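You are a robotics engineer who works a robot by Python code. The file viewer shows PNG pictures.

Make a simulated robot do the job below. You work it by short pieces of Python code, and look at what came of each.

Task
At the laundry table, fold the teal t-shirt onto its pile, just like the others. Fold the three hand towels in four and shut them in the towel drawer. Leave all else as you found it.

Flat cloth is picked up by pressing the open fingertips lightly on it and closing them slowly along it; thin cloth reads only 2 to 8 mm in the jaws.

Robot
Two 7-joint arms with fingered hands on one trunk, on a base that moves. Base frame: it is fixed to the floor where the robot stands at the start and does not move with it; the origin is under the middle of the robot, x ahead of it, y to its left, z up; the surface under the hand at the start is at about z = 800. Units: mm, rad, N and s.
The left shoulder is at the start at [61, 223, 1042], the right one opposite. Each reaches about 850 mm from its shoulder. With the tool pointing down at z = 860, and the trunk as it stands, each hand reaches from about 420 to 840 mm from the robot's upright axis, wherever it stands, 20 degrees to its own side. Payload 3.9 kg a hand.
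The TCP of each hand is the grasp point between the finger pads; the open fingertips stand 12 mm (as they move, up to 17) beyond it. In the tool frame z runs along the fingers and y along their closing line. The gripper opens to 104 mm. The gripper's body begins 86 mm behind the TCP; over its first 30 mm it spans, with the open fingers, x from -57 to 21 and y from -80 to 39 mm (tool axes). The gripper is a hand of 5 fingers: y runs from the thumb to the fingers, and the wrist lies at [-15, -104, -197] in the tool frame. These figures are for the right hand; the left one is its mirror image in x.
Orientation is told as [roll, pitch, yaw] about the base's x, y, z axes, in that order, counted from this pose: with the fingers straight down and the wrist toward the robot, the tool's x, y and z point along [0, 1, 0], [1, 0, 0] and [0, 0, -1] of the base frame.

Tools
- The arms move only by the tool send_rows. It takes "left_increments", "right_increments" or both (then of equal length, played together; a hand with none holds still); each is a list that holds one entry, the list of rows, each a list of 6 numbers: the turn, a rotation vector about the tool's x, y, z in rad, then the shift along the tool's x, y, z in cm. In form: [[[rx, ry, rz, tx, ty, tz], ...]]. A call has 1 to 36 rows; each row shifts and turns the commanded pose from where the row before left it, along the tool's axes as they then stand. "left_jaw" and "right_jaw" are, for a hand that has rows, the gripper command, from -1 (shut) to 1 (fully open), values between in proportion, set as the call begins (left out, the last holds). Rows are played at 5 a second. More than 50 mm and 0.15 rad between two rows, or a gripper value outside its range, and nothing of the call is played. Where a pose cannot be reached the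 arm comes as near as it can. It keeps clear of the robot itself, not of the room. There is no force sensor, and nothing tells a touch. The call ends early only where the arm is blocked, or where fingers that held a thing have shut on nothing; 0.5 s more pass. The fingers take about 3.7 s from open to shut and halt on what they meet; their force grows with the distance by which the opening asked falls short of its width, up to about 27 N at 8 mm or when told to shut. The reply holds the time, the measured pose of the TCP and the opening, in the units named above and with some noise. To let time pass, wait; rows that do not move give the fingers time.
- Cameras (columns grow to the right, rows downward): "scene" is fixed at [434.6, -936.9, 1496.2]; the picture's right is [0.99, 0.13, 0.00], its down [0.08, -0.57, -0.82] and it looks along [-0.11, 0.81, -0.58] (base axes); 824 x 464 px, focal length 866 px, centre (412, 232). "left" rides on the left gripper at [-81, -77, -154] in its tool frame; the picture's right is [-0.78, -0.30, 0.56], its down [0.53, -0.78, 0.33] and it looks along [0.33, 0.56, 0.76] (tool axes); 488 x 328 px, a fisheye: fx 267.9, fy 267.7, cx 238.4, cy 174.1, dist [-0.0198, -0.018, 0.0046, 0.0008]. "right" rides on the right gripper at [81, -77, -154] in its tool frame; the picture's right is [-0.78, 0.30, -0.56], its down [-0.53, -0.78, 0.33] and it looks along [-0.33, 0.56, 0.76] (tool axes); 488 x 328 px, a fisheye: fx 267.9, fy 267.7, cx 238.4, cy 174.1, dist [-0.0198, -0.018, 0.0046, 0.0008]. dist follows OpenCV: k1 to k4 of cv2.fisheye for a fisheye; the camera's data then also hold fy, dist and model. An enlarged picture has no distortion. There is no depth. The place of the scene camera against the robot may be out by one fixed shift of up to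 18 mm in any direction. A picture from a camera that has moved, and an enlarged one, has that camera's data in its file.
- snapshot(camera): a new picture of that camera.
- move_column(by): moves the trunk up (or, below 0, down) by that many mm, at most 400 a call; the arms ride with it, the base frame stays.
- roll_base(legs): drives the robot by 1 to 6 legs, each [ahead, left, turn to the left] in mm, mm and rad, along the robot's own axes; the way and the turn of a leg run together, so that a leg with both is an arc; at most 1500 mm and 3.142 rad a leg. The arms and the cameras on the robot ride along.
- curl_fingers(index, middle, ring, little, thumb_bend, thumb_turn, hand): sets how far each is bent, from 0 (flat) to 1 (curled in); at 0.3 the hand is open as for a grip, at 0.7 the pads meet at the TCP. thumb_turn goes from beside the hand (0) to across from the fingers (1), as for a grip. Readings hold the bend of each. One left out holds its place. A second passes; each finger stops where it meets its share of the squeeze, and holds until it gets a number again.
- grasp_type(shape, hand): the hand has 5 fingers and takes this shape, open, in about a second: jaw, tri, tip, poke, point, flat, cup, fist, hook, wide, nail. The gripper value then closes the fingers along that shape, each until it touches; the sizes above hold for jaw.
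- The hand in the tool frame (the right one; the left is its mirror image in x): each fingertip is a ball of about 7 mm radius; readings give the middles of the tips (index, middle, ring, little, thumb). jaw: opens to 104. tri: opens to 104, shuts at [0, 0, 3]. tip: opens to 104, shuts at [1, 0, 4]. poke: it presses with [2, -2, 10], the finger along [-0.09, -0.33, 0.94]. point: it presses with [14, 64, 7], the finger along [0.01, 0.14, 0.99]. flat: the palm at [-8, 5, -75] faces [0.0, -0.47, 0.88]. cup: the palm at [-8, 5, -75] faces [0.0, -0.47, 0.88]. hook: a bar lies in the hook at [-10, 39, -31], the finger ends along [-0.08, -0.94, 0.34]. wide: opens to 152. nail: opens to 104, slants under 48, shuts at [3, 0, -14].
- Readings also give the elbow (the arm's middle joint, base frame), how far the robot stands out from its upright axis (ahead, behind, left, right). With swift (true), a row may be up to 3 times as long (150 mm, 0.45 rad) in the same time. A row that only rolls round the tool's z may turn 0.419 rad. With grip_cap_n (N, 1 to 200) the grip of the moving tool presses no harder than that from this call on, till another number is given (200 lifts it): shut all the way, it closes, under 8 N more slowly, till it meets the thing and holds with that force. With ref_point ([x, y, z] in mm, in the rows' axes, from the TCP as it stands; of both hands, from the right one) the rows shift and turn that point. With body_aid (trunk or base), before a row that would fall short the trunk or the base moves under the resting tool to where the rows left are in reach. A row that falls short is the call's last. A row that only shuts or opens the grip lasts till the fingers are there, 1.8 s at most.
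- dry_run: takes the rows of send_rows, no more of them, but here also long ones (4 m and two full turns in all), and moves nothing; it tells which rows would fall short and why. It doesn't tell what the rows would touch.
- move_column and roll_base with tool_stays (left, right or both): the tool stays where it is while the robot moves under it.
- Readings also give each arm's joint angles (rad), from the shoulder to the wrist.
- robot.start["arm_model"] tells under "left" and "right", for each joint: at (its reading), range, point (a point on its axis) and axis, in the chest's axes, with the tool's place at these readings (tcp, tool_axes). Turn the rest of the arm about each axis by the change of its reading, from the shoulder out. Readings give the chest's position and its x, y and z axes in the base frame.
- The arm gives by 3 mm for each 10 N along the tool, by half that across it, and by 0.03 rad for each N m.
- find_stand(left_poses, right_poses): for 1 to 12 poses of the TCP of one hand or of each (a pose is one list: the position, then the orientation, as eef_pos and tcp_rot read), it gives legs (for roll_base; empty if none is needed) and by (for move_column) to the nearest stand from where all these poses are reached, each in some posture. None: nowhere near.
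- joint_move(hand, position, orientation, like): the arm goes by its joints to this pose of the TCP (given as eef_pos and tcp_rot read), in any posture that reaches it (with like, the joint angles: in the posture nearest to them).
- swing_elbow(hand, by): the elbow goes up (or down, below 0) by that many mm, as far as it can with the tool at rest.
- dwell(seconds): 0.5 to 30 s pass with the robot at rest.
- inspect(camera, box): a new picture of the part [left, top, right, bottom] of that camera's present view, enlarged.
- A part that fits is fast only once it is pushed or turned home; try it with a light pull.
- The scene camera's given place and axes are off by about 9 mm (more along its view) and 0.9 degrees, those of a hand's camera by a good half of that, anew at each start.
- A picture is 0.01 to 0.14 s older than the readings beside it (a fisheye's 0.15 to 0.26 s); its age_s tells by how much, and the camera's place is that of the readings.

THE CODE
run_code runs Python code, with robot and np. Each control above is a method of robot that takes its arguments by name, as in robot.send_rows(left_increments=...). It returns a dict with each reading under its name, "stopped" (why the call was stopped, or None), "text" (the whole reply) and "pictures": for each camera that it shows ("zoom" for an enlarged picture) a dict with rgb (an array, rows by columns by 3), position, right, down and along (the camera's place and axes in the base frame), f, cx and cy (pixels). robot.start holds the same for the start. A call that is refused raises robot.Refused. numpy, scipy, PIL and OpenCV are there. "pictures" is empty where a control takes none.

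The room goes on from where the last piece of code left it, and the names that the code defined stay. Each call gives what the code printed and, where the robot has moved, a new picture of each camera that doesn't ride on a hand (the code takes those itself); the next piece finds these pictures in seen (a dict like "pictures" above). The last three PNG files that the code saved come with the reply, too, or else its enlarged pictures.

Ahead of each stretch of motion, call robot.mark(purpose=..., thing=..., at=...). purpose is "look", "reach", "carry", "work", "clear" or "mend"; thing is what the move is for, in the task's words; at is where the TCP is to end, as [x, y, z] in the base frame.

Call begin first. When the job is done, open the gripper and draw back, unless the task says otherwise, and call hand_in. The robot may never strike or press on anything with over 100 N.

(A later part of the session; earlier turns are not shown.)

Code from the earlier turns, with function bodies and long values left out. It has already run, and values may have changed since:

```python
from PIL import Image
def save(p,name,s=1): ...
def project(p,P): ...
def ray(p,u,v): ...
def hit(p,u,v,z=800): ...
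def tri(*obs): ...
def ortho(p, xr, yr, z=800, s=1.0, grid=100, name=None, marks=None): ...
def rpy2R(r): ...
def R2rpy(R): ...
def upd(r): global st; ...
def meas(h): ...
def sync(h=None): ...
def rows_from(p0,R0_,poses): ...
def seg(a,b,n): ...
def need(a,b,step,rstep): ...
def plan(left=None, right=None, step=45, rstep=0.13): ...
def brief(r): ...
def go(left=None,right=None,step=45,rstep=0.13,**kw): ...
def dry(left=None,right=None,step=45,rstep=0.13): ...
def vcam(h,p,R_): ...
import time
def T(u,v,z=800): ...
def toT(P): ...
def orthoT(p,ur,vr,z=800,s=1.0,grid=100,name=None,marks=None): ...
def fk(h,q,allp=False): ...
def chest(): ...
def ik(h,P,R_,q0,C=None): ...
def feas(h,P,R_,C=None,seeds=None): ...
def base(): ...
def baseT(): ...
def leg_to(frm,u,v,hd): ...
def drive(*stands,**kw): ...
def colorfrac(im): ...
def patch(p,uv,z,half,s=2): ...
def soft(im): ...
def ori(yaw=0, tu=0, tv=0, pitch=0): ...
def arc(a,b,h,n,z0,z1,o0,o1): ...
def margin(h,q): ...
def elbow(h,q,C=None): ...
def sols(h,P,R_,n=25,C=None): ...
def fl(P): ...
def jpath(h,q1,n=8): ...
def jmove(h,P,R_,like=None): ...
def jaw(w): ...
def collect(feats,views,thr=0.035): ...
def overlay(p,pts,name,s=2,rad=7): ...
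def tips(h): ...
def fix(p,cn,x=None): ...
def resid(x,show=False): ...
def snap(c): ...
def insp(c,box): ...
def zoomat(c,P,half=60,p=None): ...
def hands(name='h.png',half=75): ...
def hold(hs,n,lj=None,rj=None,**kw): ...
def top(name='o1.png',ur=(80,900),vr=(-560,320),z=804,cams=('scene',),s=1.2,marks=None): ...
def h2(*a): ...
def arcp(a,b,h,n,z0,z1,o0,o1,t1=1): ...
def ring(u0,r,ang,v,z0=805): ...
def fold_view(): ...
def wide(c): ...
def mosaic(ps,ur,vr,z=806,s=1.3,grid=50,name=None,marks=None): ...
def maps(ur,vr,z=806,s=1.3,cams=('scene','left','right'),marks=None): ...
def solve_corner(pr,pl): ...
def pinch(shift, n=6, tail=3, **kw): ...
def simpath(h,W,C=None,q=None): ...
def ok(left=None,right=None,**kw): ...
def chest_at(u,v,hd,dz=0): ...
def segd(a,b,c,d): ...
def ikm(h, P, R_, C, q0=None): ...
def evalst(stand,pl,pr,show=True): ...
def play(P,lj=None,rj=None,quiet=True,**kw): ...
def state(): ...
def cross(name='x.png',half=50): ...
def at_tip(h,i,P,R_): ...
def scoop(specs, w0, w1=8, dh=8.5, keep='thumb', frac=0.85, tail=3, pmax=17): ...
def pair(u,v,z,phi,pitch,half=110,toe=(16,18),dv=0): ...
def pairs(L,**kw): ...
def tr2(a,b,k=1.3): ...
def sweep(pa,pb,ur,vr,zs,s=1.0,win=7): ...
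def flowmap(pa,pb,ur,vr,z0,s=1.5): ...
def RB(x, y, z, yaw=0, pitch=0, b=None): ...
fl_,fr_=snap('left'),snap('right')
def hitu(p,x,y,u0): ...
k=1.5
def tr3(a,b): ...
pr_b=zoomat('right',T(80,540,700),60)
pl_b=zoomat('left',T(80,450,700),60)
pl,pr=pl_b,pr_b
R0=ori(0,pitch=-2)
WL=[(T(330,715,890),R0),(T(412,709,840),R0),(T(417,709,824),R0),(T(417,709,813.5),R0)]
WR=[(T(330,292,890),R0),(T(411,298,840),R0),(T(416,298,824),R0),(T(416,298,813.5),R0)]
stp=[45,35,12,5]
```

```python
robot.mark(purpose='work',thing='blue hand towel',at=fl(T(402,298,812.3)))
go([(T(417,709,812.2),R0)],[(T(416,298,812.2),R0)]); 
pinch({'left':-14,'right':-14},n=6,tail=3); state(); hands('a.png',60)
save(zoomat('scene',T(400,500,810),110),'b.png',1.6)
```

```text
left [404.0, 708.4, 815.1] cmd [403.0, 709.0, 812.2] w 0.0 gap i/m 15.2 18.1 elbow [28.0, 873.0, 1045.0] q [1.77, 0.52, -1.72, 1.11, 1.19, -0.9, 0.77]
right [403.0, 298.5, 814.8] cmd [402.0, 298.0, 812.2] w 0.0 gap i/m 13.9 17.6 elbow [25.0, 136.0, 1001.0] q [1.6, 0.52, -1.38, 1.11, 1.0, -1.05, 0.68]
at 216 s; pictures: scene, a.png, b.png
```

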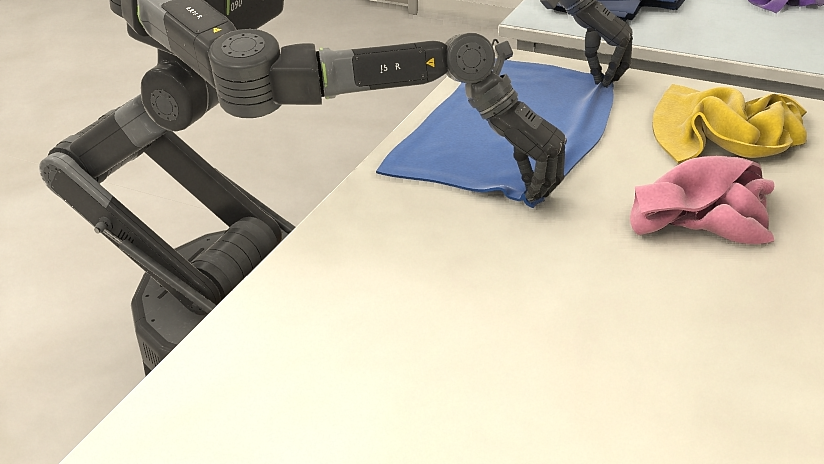

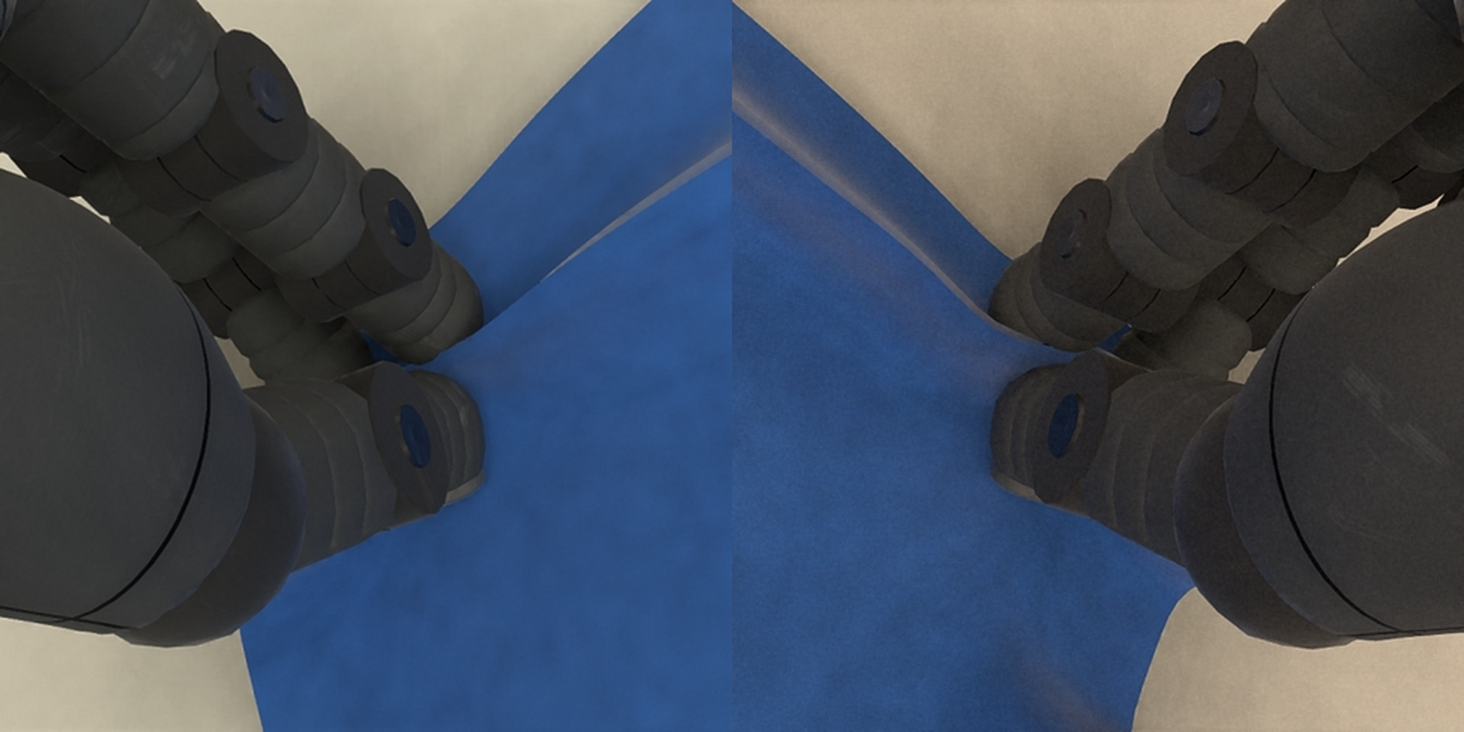

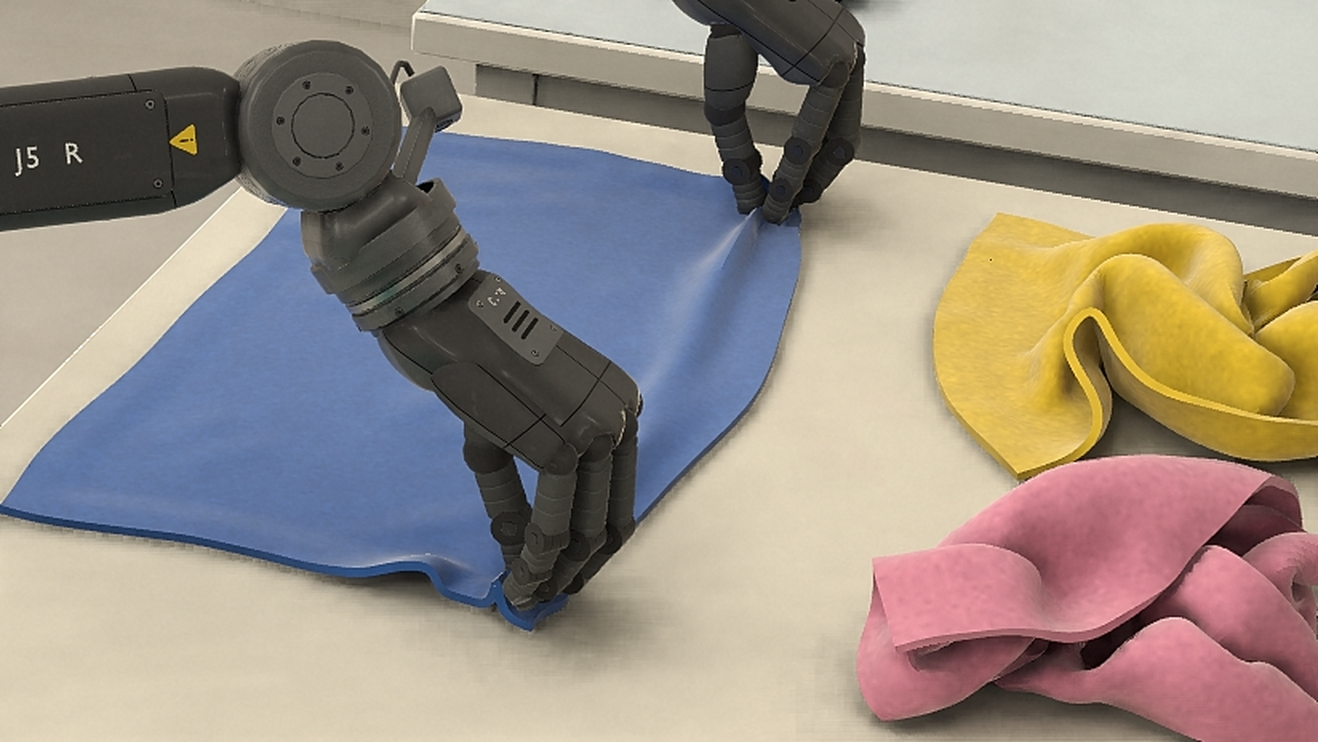

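```python
path=[(398,835,0),(380,865,6),(345,890,16),(300,898,28)]
WL=[(T(u,711,z),ori(0,tu=t)) for u,z,t in path]; WR=[(T(u-1,296,z),ori(0,tu=t)) for u,z,t in path]
robot.mark(purpose='work',thing='blue hand towel',at=fl(T(205,296,848)))
go(WL,WR,step=18); state()
save(zoomat('scene',T(330,500,840),110),'b.png',1.6); save(snap('left'),'a.png',2)
```

```text
left [300.8, 711.3, 897.6] cmd [300.0, 711.0, 898.0] w 0.0 gap i/m 13.9 10.2 elbow [-53.0, 977.0, 1054.0] q [1.82, 0.92, -1.71, 1.98, 0.45, -1.06, 1.43]
right [299.3, 296.3, 898.0] cmd [299.0, 296.0, 898.0] w 0.0 gap i/m 14.4 16.4 elbow [-58.0, 32.0, 1004.0] q [1.55, 0.93, -1.38, 1.98, 0.43, -1.13, 1.25]
at 220 s; pictures: scene, b.png, a.png
```

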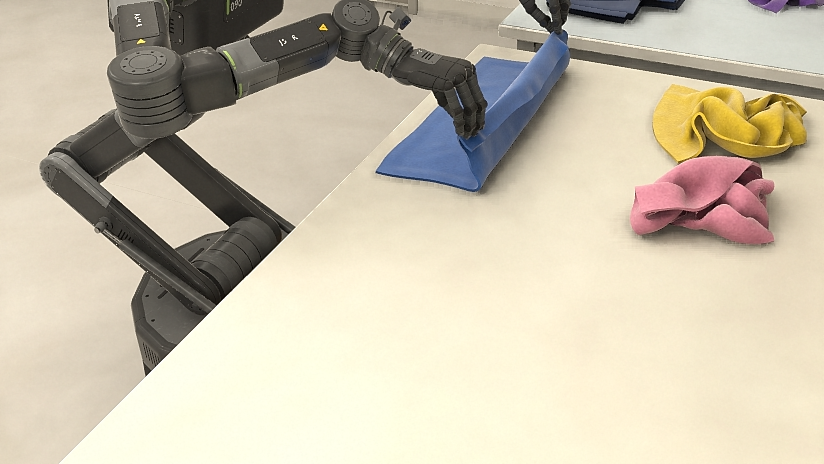

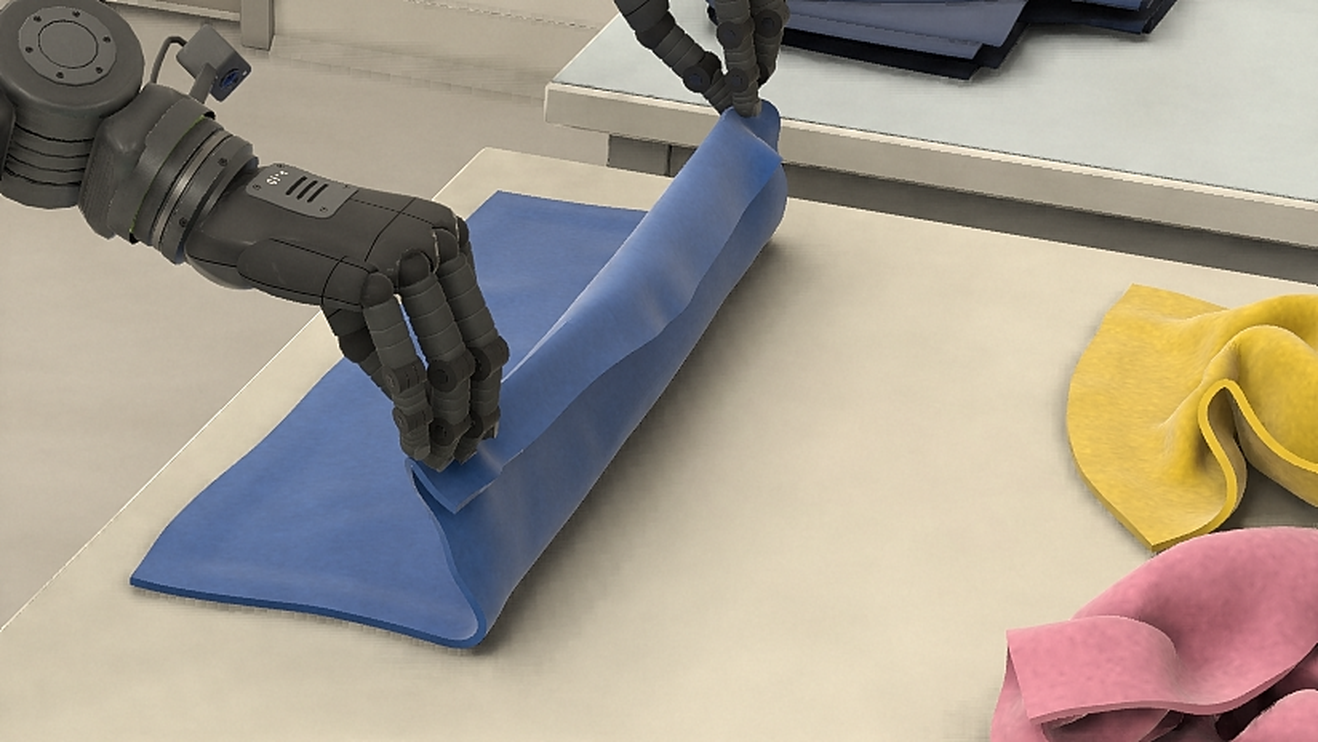

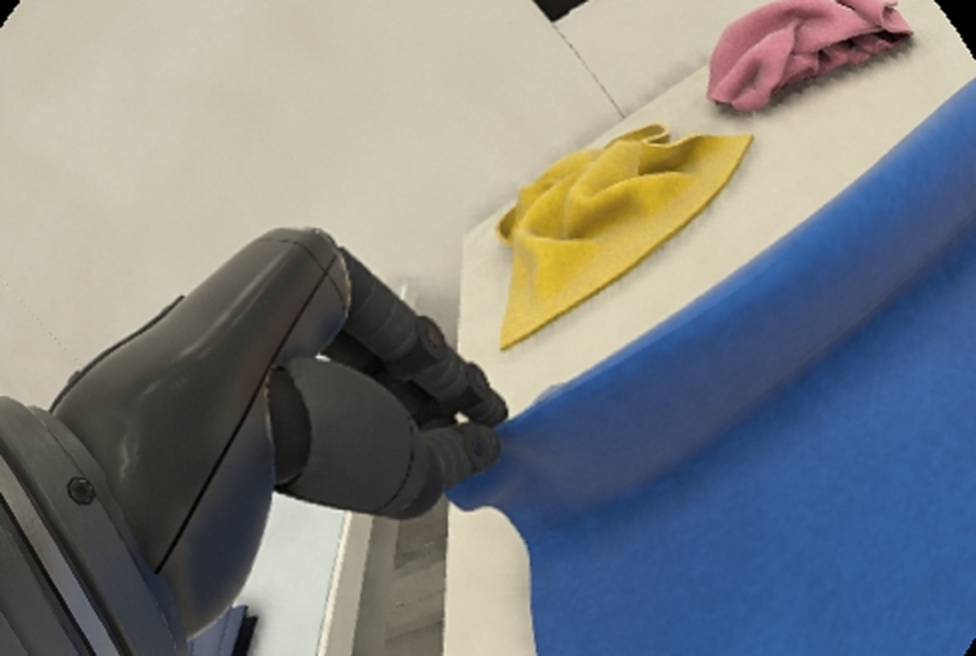

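```python
path=[(258,890,39),(222,870,49),(200,848,55)]
WL=[(T(u,712,z),ori(0,tu=t)) for u,z,t in path]; WR=[(T(u-2,295,z),ori(0,tu=t)) for u,z,t in path]
if ok(WL,WR,step=15): go(WL,WR,step=15)
state()
save(zoomat('scene',T(260,480,820),100),'b.png',1.6); save(snap('left'),'a.png',2)
orthoT(zoomat('scene',T(260,480,820),110),(100,400),(200,800),z=812,s=2,grid=50,name='c.png');
```

```text
left [200.4, 712.5, 847.8] cmd [200.0, 712.0, 848.0] w 0.0 gap i/m 12.4 10.1 elbow [-100.0, 1003.0, 974.0] q [1.39, 1.05, -1.84, 2.3, -0.63, -1.38, 1.88]
right [198.5, 295.3, 847.5] cmd [198.0, 295.0, 848.0] w 0.0 gap i/m 14.2 16.4 elbow [-132.0, 2.0, 937.0] q [1.08, 1.08, -1.49, 2.3, -0.66, -1.26, 1.76]
at 223 s; pictures: scene, b.png, a.png, c.png
```

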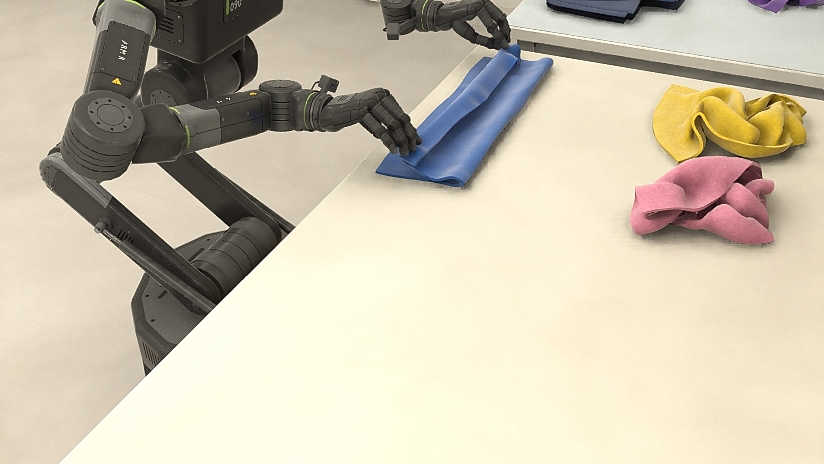

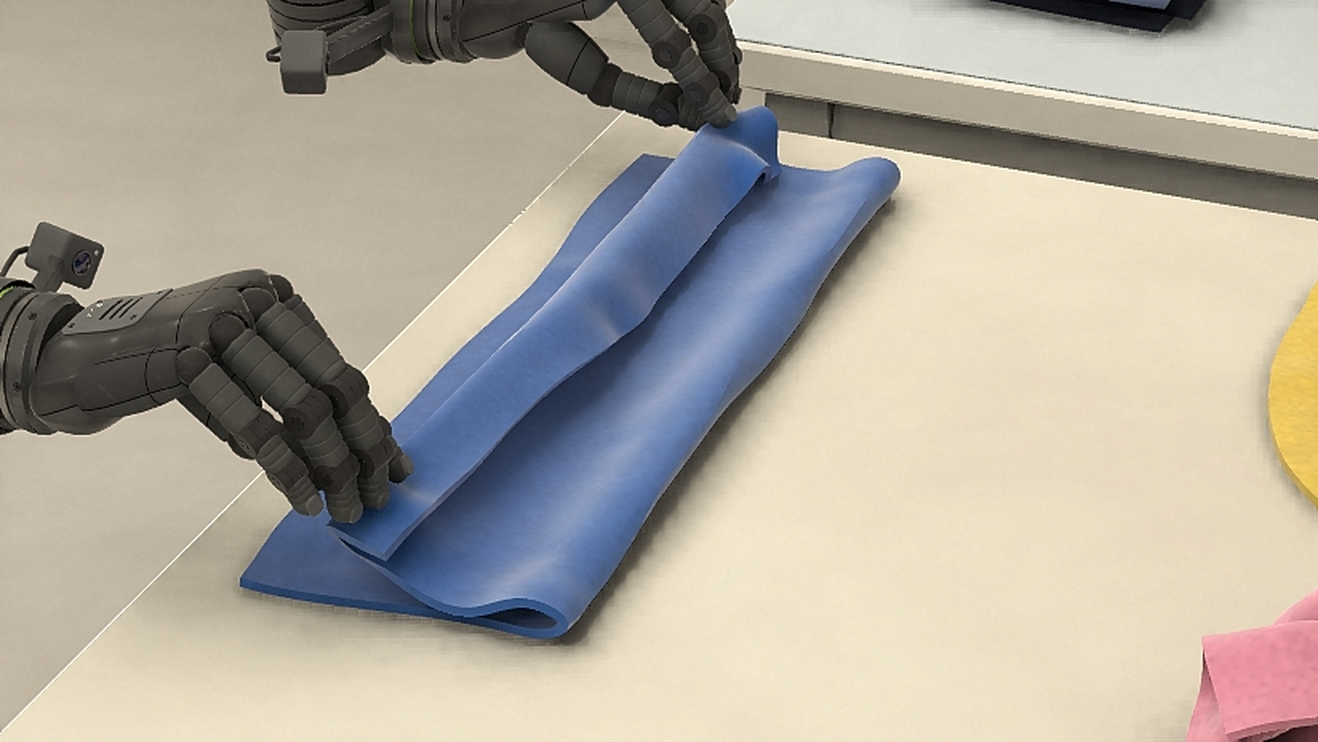

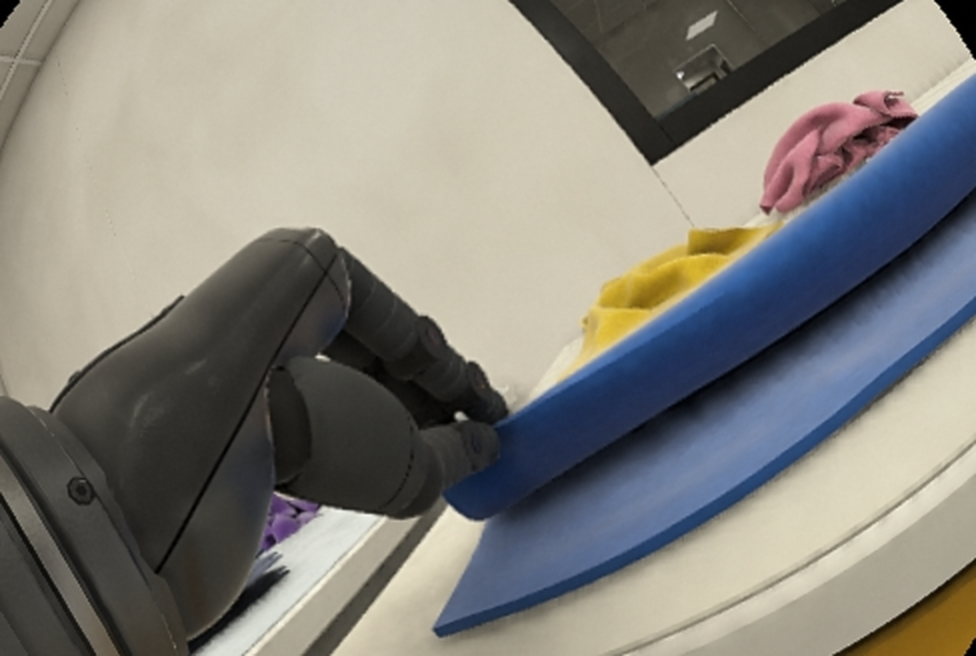

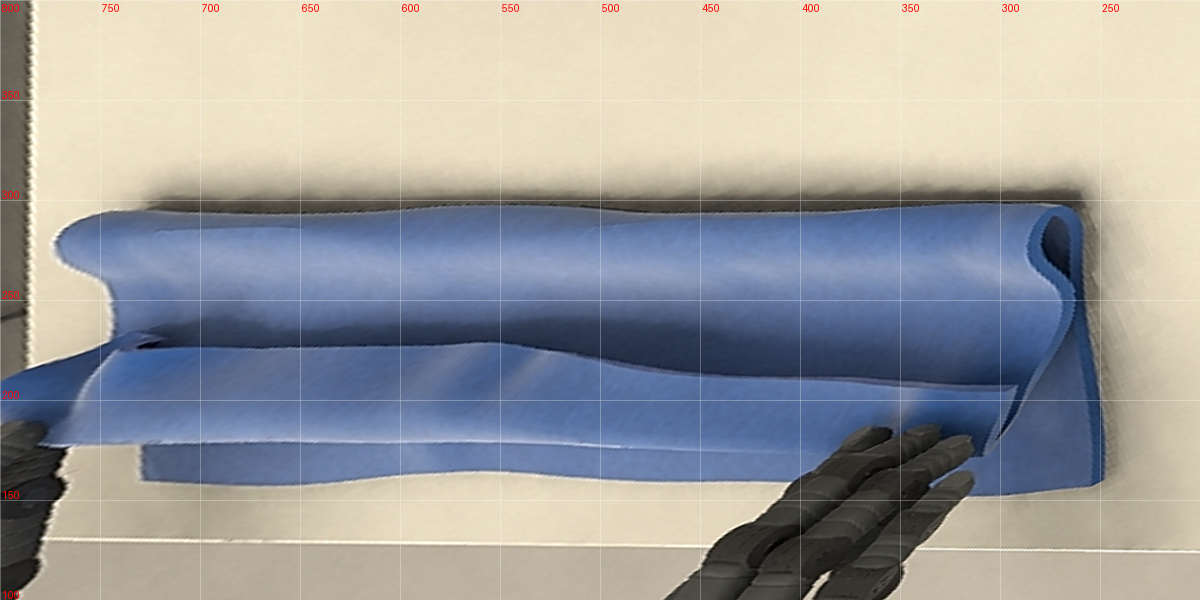

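```python
path=[(195,847,55),(165,858,52),(150,900,35),(170,950,12)]
WL=[(T(u,712,z),ori(0,tu=t)) for u,z,t in path]; WR=[(T(u-2,295,z),ori(0,tu=t)) for u,z,t in path]
stp=[1.5,10,25,35]
if ok(WL,WR,step=stp):
    robot.mark(purpose='clear',thing='blue hand towel',at=fl(WR[-1][0]))
    go(WL,WR,step=stp,lj=jaw(30),rj=jaw(30))
state()
save(zoomat('scene',T(260,480,820),100),'b.png',1.6); save(snap('left'),'a.png',2)
```

```text
15 rows: ['left hand would fall short: row 10, 11 (row 10: joint 4 at its end (1 is at the shoulder); short by 12.0 mm and 0.07 rad; another posture of the arm reaches the last pose; with body_aid the robot looks for a place from which the rows are in reach)', 'right hand would fall short: row 10, 11, 12 (row 10: joint 4 at its end (1 is at the shoulder); short by 14.0 mm and 0.087 rad; another posture of the arm reaches the last pose; with body_aid the robot looks for a place from which the rows are in reach)']
left [200.4, 712.5, 847.8] cmd [200.0, 712.0, 848.0] w 0.0 gap i/m 12.4 10.1 elbow [-100.0, 1003.0, 974.0] q [1.39, 1.05, -1.84, 2.3, -0.63, -1.38, 1.88]
right [198.5, 295.3, 847.5] cmd [198.0, 295.0, 848.0] w 0.0 gap i/m 14.2 16.4 elbow [-132.0, 2.0, 937.0] q [1.08, 1.08, -1.49, 2.3, -0.66, -1.26, 1.76]
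at 223 s; pictures: scene, b.png, a.png
```

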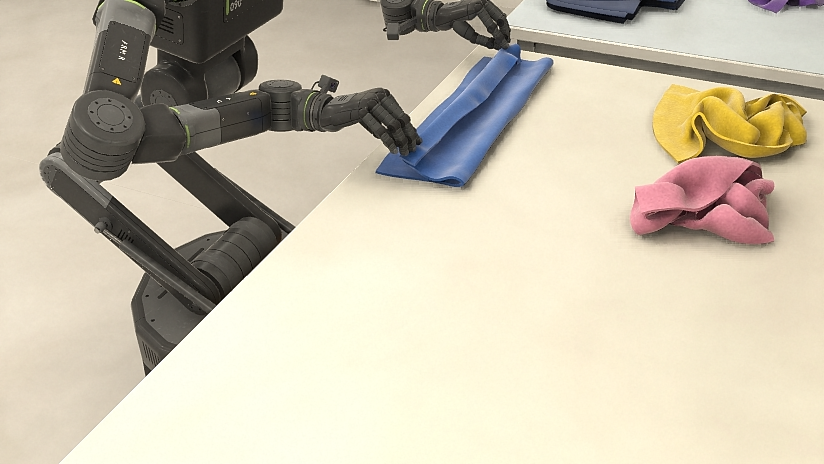

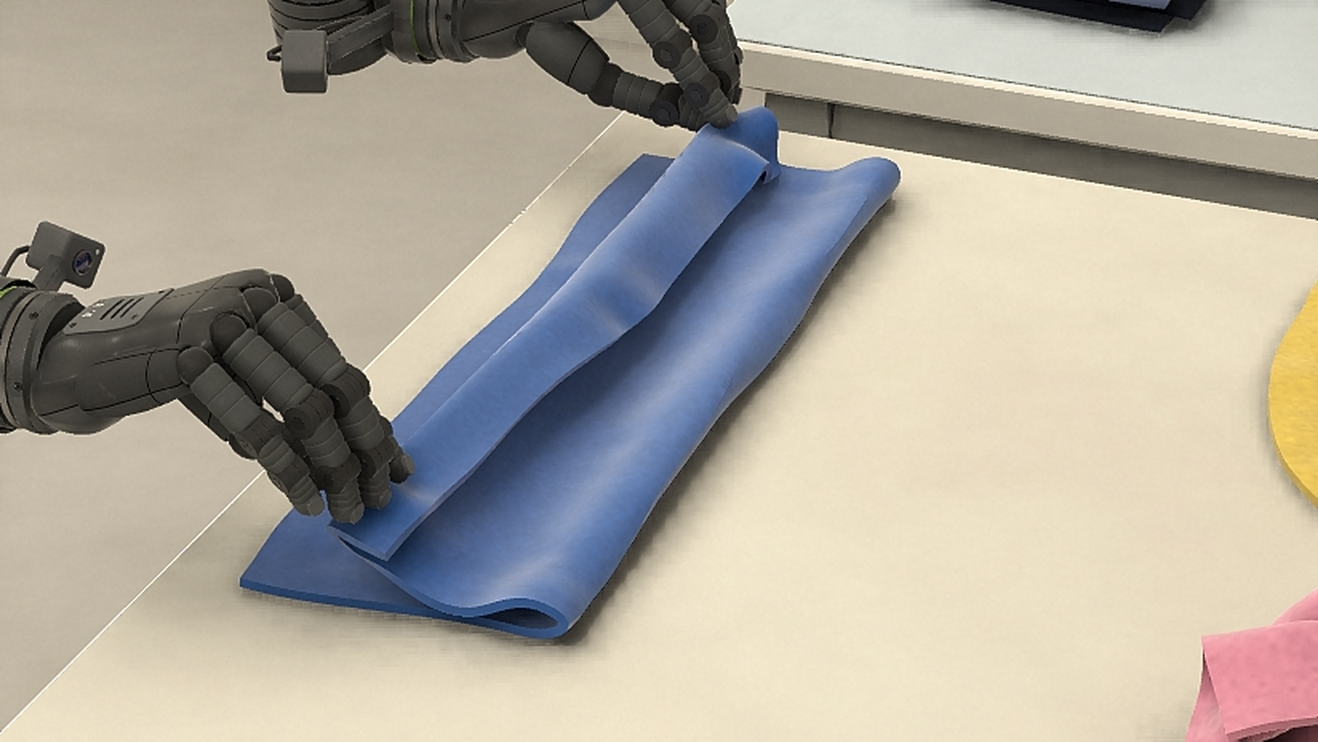

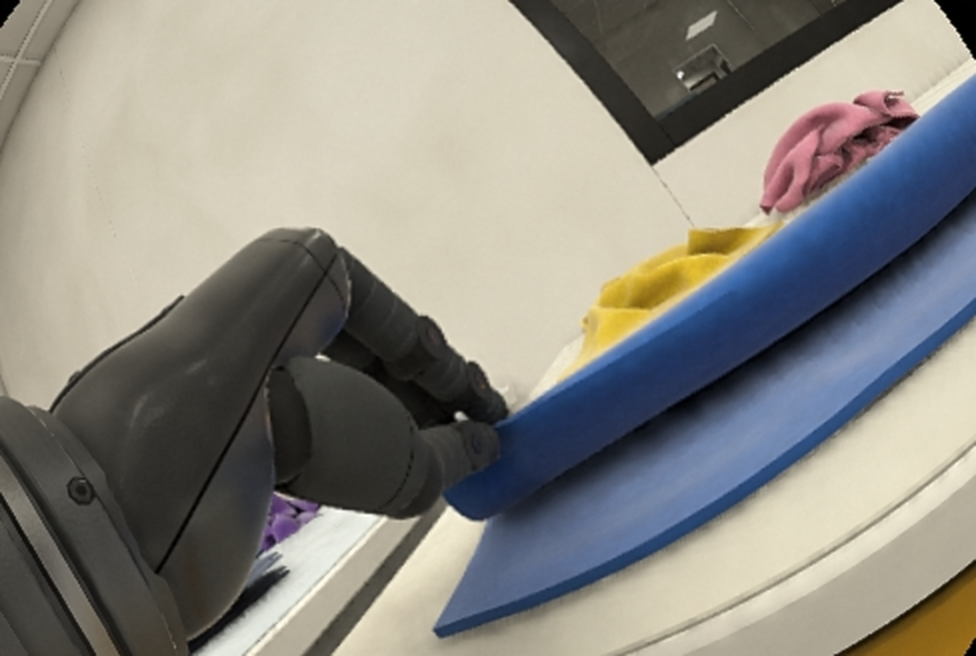

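```python
path=[(195,847,55,0),(172,852,48,6),(168,878,30,18),(195,935,8,25)]
WL=[(T(u,712+o,z),ori(0,tu=t)) for u,z,t,o in path]; WR=[(T(u-2,295-o,z),ori(0,tu=t)) for u,z,t,o in path]
stp=[1.5,10,25,35]
if ok(WL,WR,step=stp):
    robot.mark(purpose='clear',thing='blue hand towel',at=fl(WR[-1][0]))
    go(WL,WR,step=stp,lj=jaw(30),rj=jaw(30))
state()
save(zoomat('scene',T(260,480,820),100),'b.png',1.6); save(snap('left'),'a.png',2)
```

```text
left [195.3, 737.3, 935.0] cmd [195.0, 737.0, 935.0] w 28.9 gap i/m 45.7 47.1 elbow [-98.0, 1007.0, 1083.0] q [1.99, 1.08, -1.6, 2.14, 1.07, -1.3, 1.14]
right [193.3, 270.4, 934.8] cmd [193.0, 270.0, 935.0] w 30.8 gap i/m 44.8 46.1 elbow [-91.0, 5.0, 1038.0] q [1.69, 1.06, -1.23, 2.14, 1.02, -1.44, 1.05]
at 227 s; pictures: scene, b.png, a.png
```

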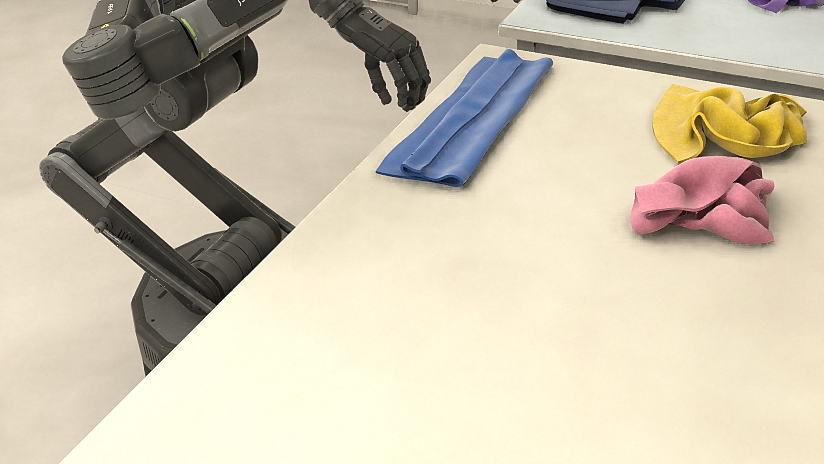

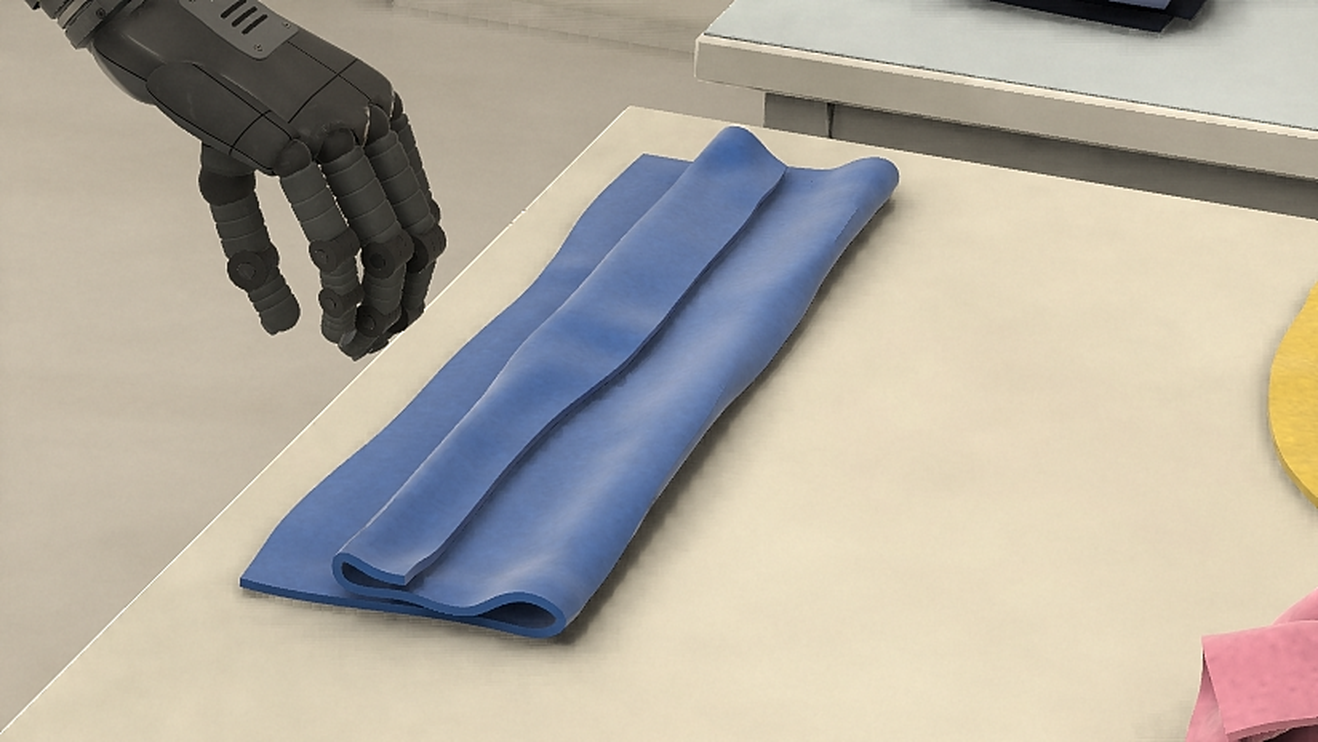

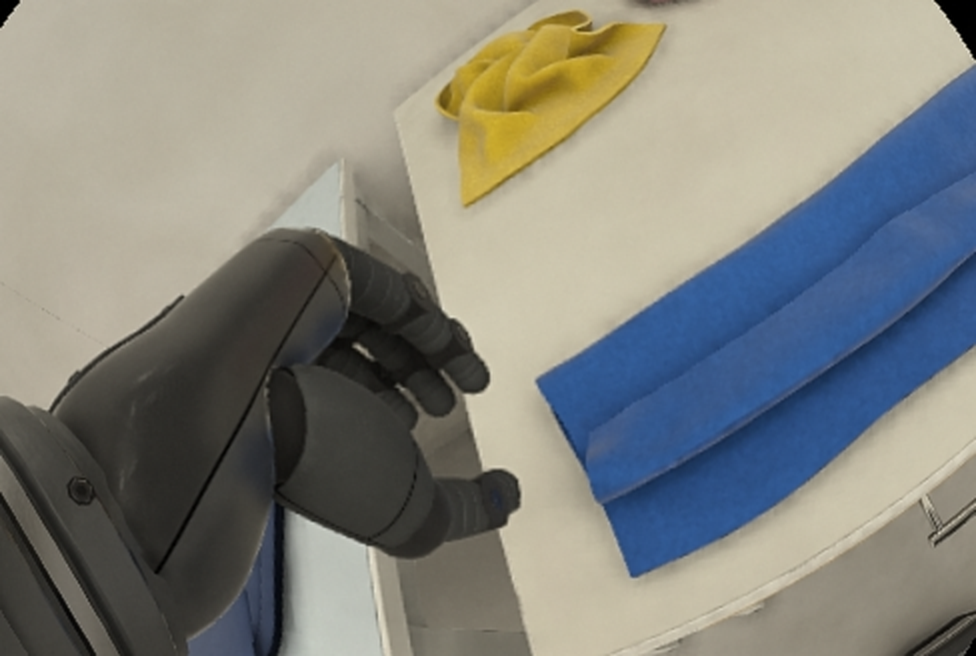

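```python
R0=ori(0,pitch=0)
path=[(252,860,1),(256,823,1),(200,823,1),(150,823.5,1),(140,860,1)]
WL=[(T(u,622,z),R0) for u,z,t in path]; WR=[(T(u-8*(u>240),388,z),R0) for u,z,t in path]
stp=[40,14,14,14,20]
if ok(WL,WR,step=stp):
    robot.mark(purpose='work',thing='blue hand towel',at=fl(WR[-2][0]))
    go(WL,WR,step=stp,lj=jaw(2),rj=jaw(2))
state()
save(zoomat('scene',T(260,480,820),100),'b.png',1.6); save(snap('left'),'a.png',2); save(snap('right'),'c.png',2)
```

```text
left [140.8, 621.9, 858.8] cmd [140.0, 622.0, 860.0] w 0.0 gap i/m 11.4 12.4 elbow [-14.0, 935.0, 1073.0] q [1.87, 0.74, -1.65, 2.22, 1.0, -1.48, 1.53]
right [140.3, 387.4, 859.7] cmd [140.0, 388.0, 860.0] w 0.0 gap i/m 13.9 18.2 elbow [-13.0, 77.0, 1009.0] q [1.6, 0.74, -1.35, 2.23, 0.91, -1.65, 1.4]
at 231 s; pictures: scene, b.png, a.png, c.png
```

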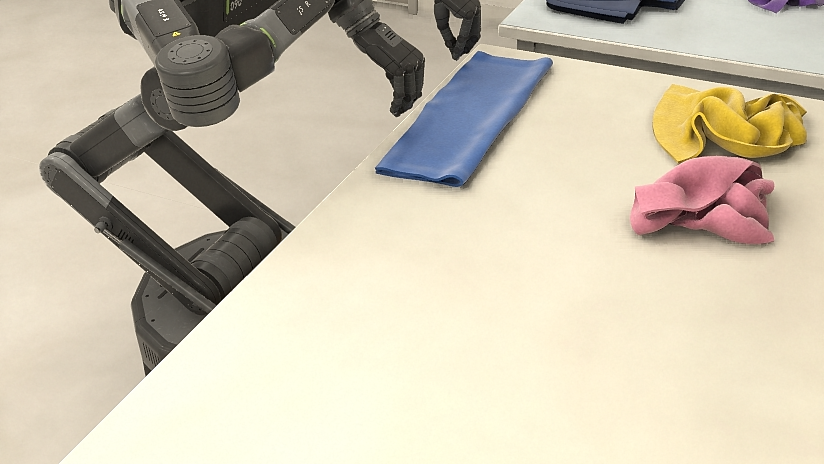

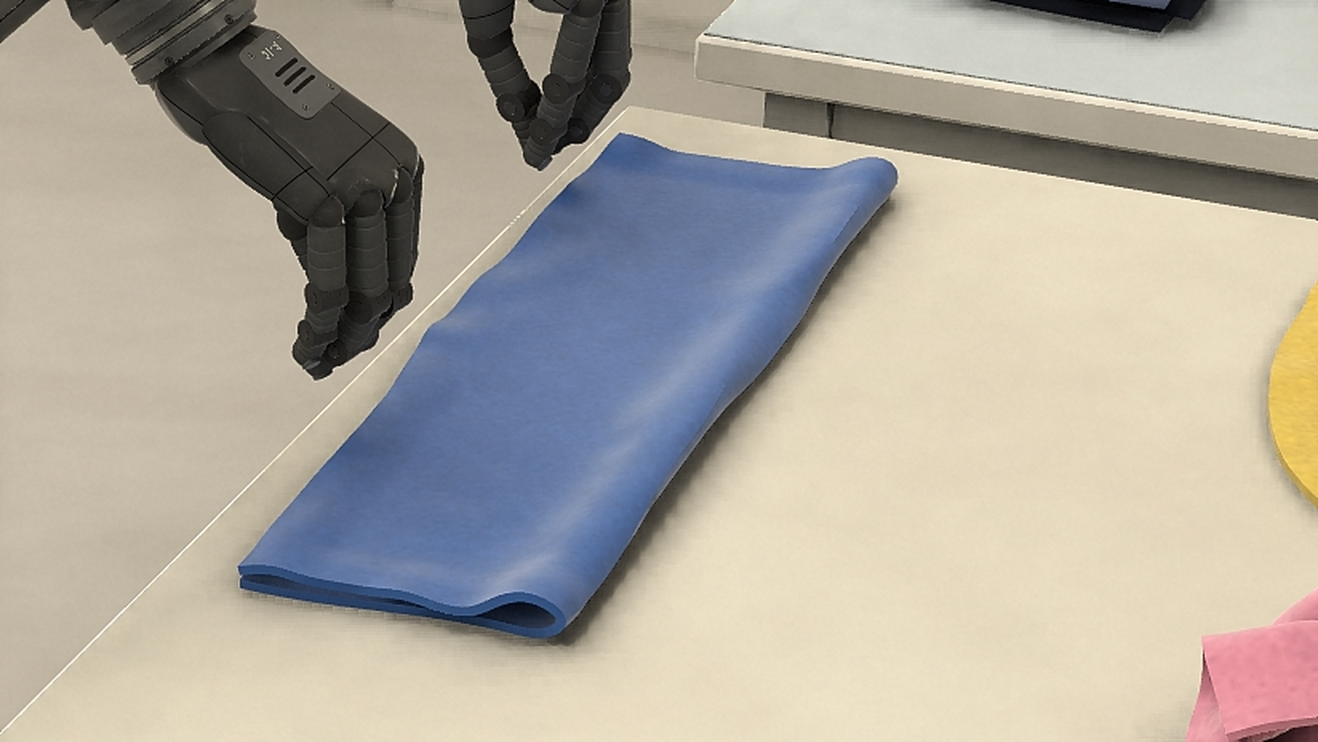

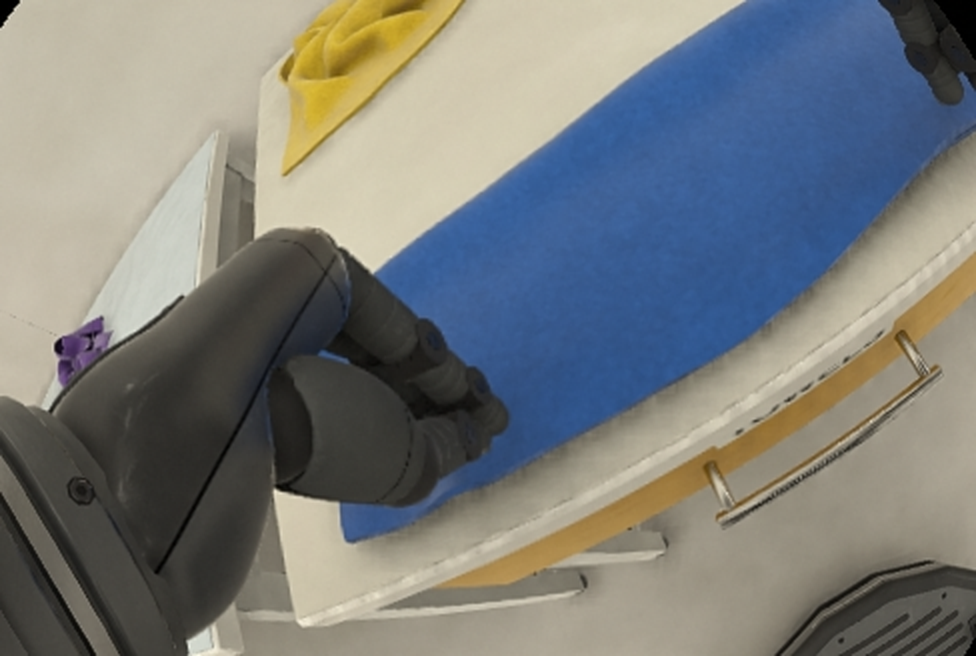

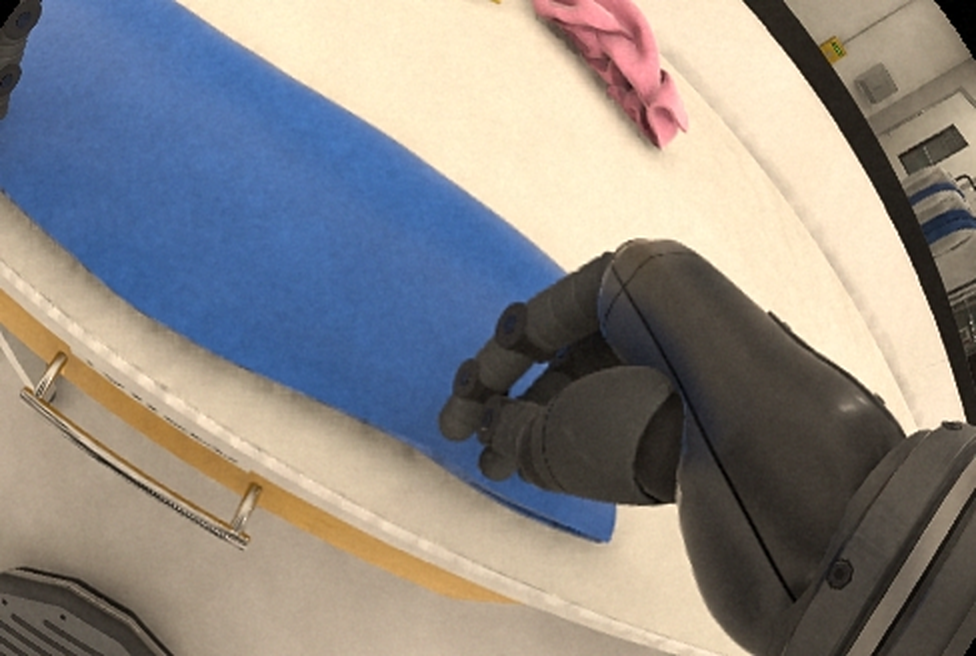

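```python
mosaic(wide('right')[::-1],(100,350),(200,560),z=810,s=2.2,name='c.png'); mosaic(wide('left')[::-1],(100,350),(450,810),z=810,s=2.2,name='b.png')
orthoT(zoomat('scene',T(260,480,820),110),(100,400),(200,800),z=808,s=2,grid=50,name='a.png')
b=tuple(baseT().round())
for bb in(b,(-300,420,0)):
  for P,R_ in[(T(223,290,813),ori(-90,pitch=6)),(T(223,490,1000),ori(-90,pitch=-25)),(T(223,700,855),ori(-90,pitch=-55))]:
    evalst(bb,(P,R_),RB(450,-430,950,0,0,b=bb))
```

```text
(np.float64(-327.0), np.float64(507.0), np.float64(0.0)) l e1 m0.04(j2) q4 0.52 elb[32, 596, 1033] r e0 m0.52(j4) q4 1.99 elb[-249, -43, 1050] gap 251
(np.float64(-327.0), np.float64(507.0), np.float64(0.0)) l e0 m0.55(j5) q4 1.35 elb[28, 873, 1059] r e0 m0.52(j4) q4 1.99 elb[-249, -43, 1050] gap 390
(np.float64(-327.0), np.float64(507.0), np.float64(0.0)) l e0 m0.29(j5) q4 1.07 elb[-64, 938, 889] r e0 m0.52(j4) q4 1.99 elb[-249, -43, 1050] gap 446
(-300, 420, 0) l e0 m0.43(j2) q4 1.15 elb[87, 633, 1059] r e0 m0.52(j4) q4 1.99 elb[-222, -130, 1050] gap 316
(-300, 420, 0) l e0 m0.46(j5) q4 1.50 elb[11, 854, 1059] r e0 m0.52(j4) q4 1.99 elb[-222, -130, 1050] gap 446
(-300, 420, 0) l e0 m0.29(j5) q4 0.97 elb[-61, 876, 894] r e0 m0.52(j4) q4 1.99 elb[-222, -130, 1050] gap 446
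at 231 s; pictures: c.png, b.png, a.png
```

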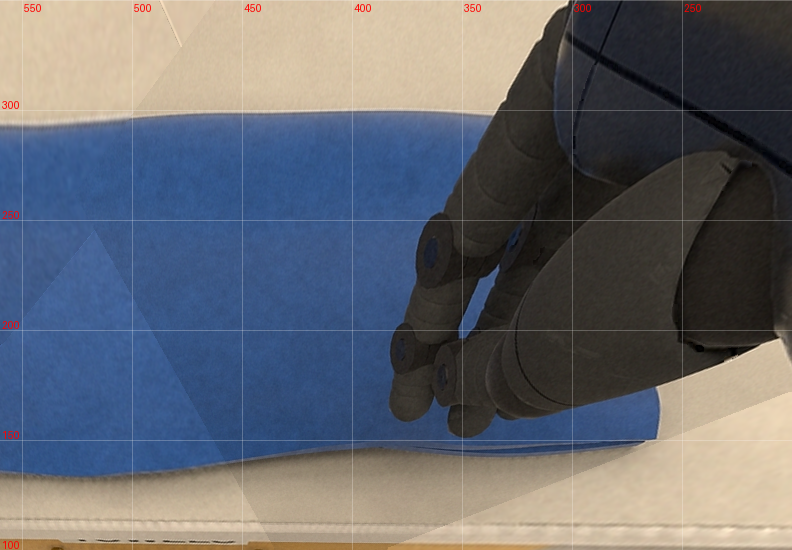

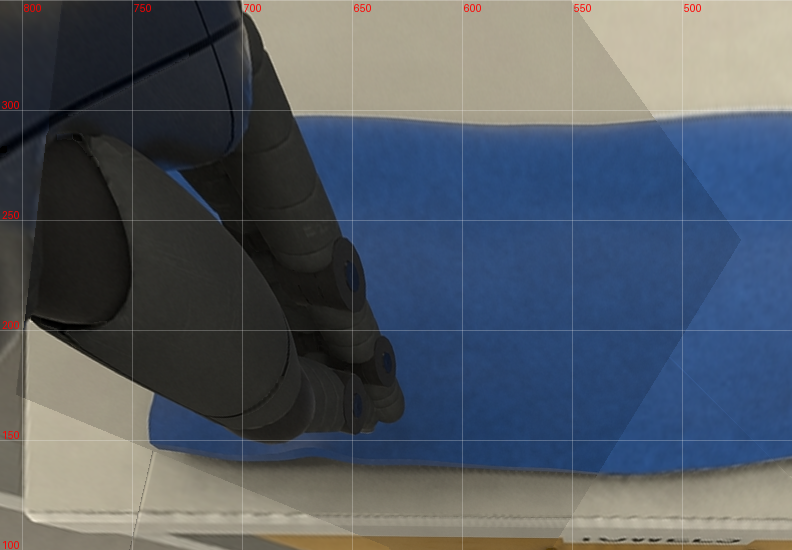

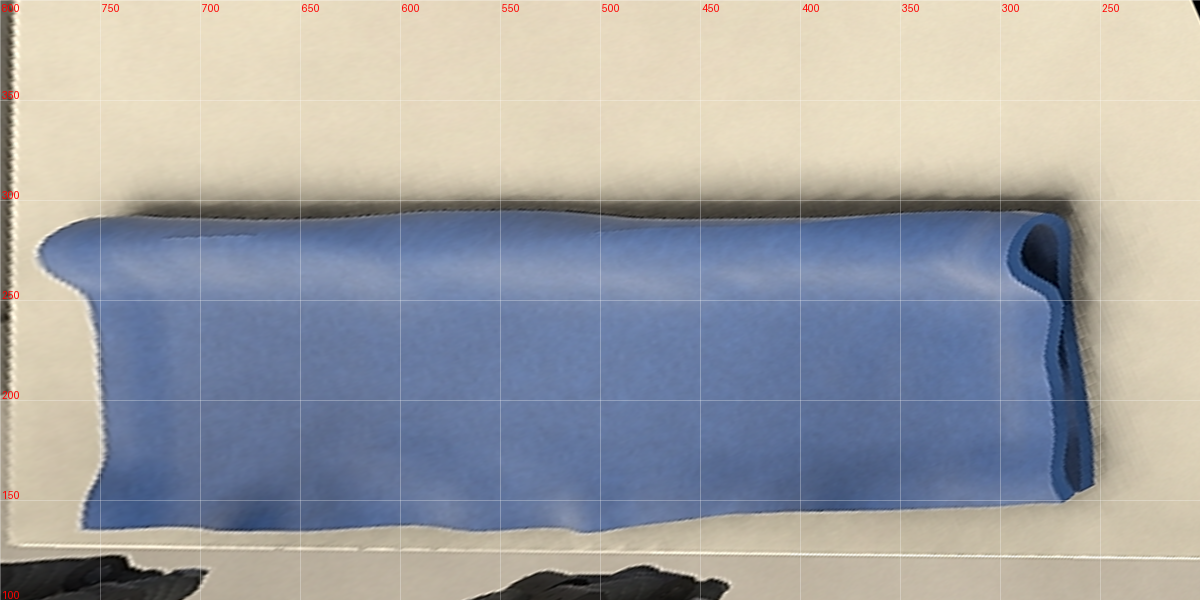

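```python
for P,R_ in[(T(215,290,813),ori(-90,pitch=6)),(T(215,490,970),ori(-90,pitch=-25)),(T(215,700,855),ori(-90,pitch=-55))]:
    evalst((-270,410,0),(P,R_),RB(450,-430,950,0,0,b=(-270,410,0)))
robot.mark(purpose='reach',thing='blue hand towel',at=fl(T(215,288,812.5)))
drive((-270,410,0))
Rg=ori(-90,pitch=6.8)
WL=[(T(210,400,885),ori(-50,pitch=3)),(T(215,290,850),Rg),(T(215,288,826),Rg)]
WR=[(T(200,130,910),ori(5)),(T(210,30,935),ori(15,pitch=-5)),(T(210,20,940),ori(15,pitch=-5))]
if ok(WL,WR,step=[45,40,12]): go(WL,WR,step=[45,40,12],lj=jaw(48))
state(); print([toT(t).round(1).tolist() for t in tips('left')])
time.sleep(0.3); save(zoomat('left',meas('left')[0],70),'a.png',1.5); save(zoomat('scene',T(215,290,820),60),'b.png',1.5)
mosaic([zoomat('left',meas('left')[0],90)],(120,320),(220,380),z=808,s=3,name='c.png');
```

```text
(-270, 410, 0) l e0 m0.52(j2) q4 1.38 elb[117, 652, 1056] r e0 m0.52(j4) q4 1.99 elb[-192, -140, 1050] gap 319
(-270, 410, 0) l e0 m0.48(j5) q4 1.70 elb[15, 873, 1045] r e0 m0.52(j4) q4 1.99 elb[-192, -140, 1050] gap 446
(-270, 410, 0) l e0 m0.27(j5) q4 1.16 elb[-71, 886, 885] r e0 m0.52(j4) q4 1.99 elb[-192, -140, 1050] gap 446
legs [[ 56.64 -96.9   -0.  ]] -> baseT [-2.687e+02  4.085e+02 -2.000e-01] stopped None
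left [215.6, 288.5, 825.8] cmd [215.0, 288.0, 826.0] w 47.1 gap i/m 63.0 64.7 elbow [117.0, 652.0, 1027.0] q [1.69, 0.12, -1.52, 1.38, 1.68, -1.1, -0.35]
right [211.3, 20.4, 939.2] cmd [210.0, 20.0, 940.0] w 0.0 gap i/m 13.6 15.6 elbow [-171.0, -140.0, 1046.0] q [1.56, 1.5, -1.09, 1.98, 1.51, -1.12, 0.24]
[[209.6, 258.5, 817.7], [226.8, 257.4, 818.4], [242.9, 256.9, 821.9], [258.1, 253.1, 833.5], [215.5, 320.6, 826.8]]
at 237 s; pictures: scene, a.png, b.png, c.png
```

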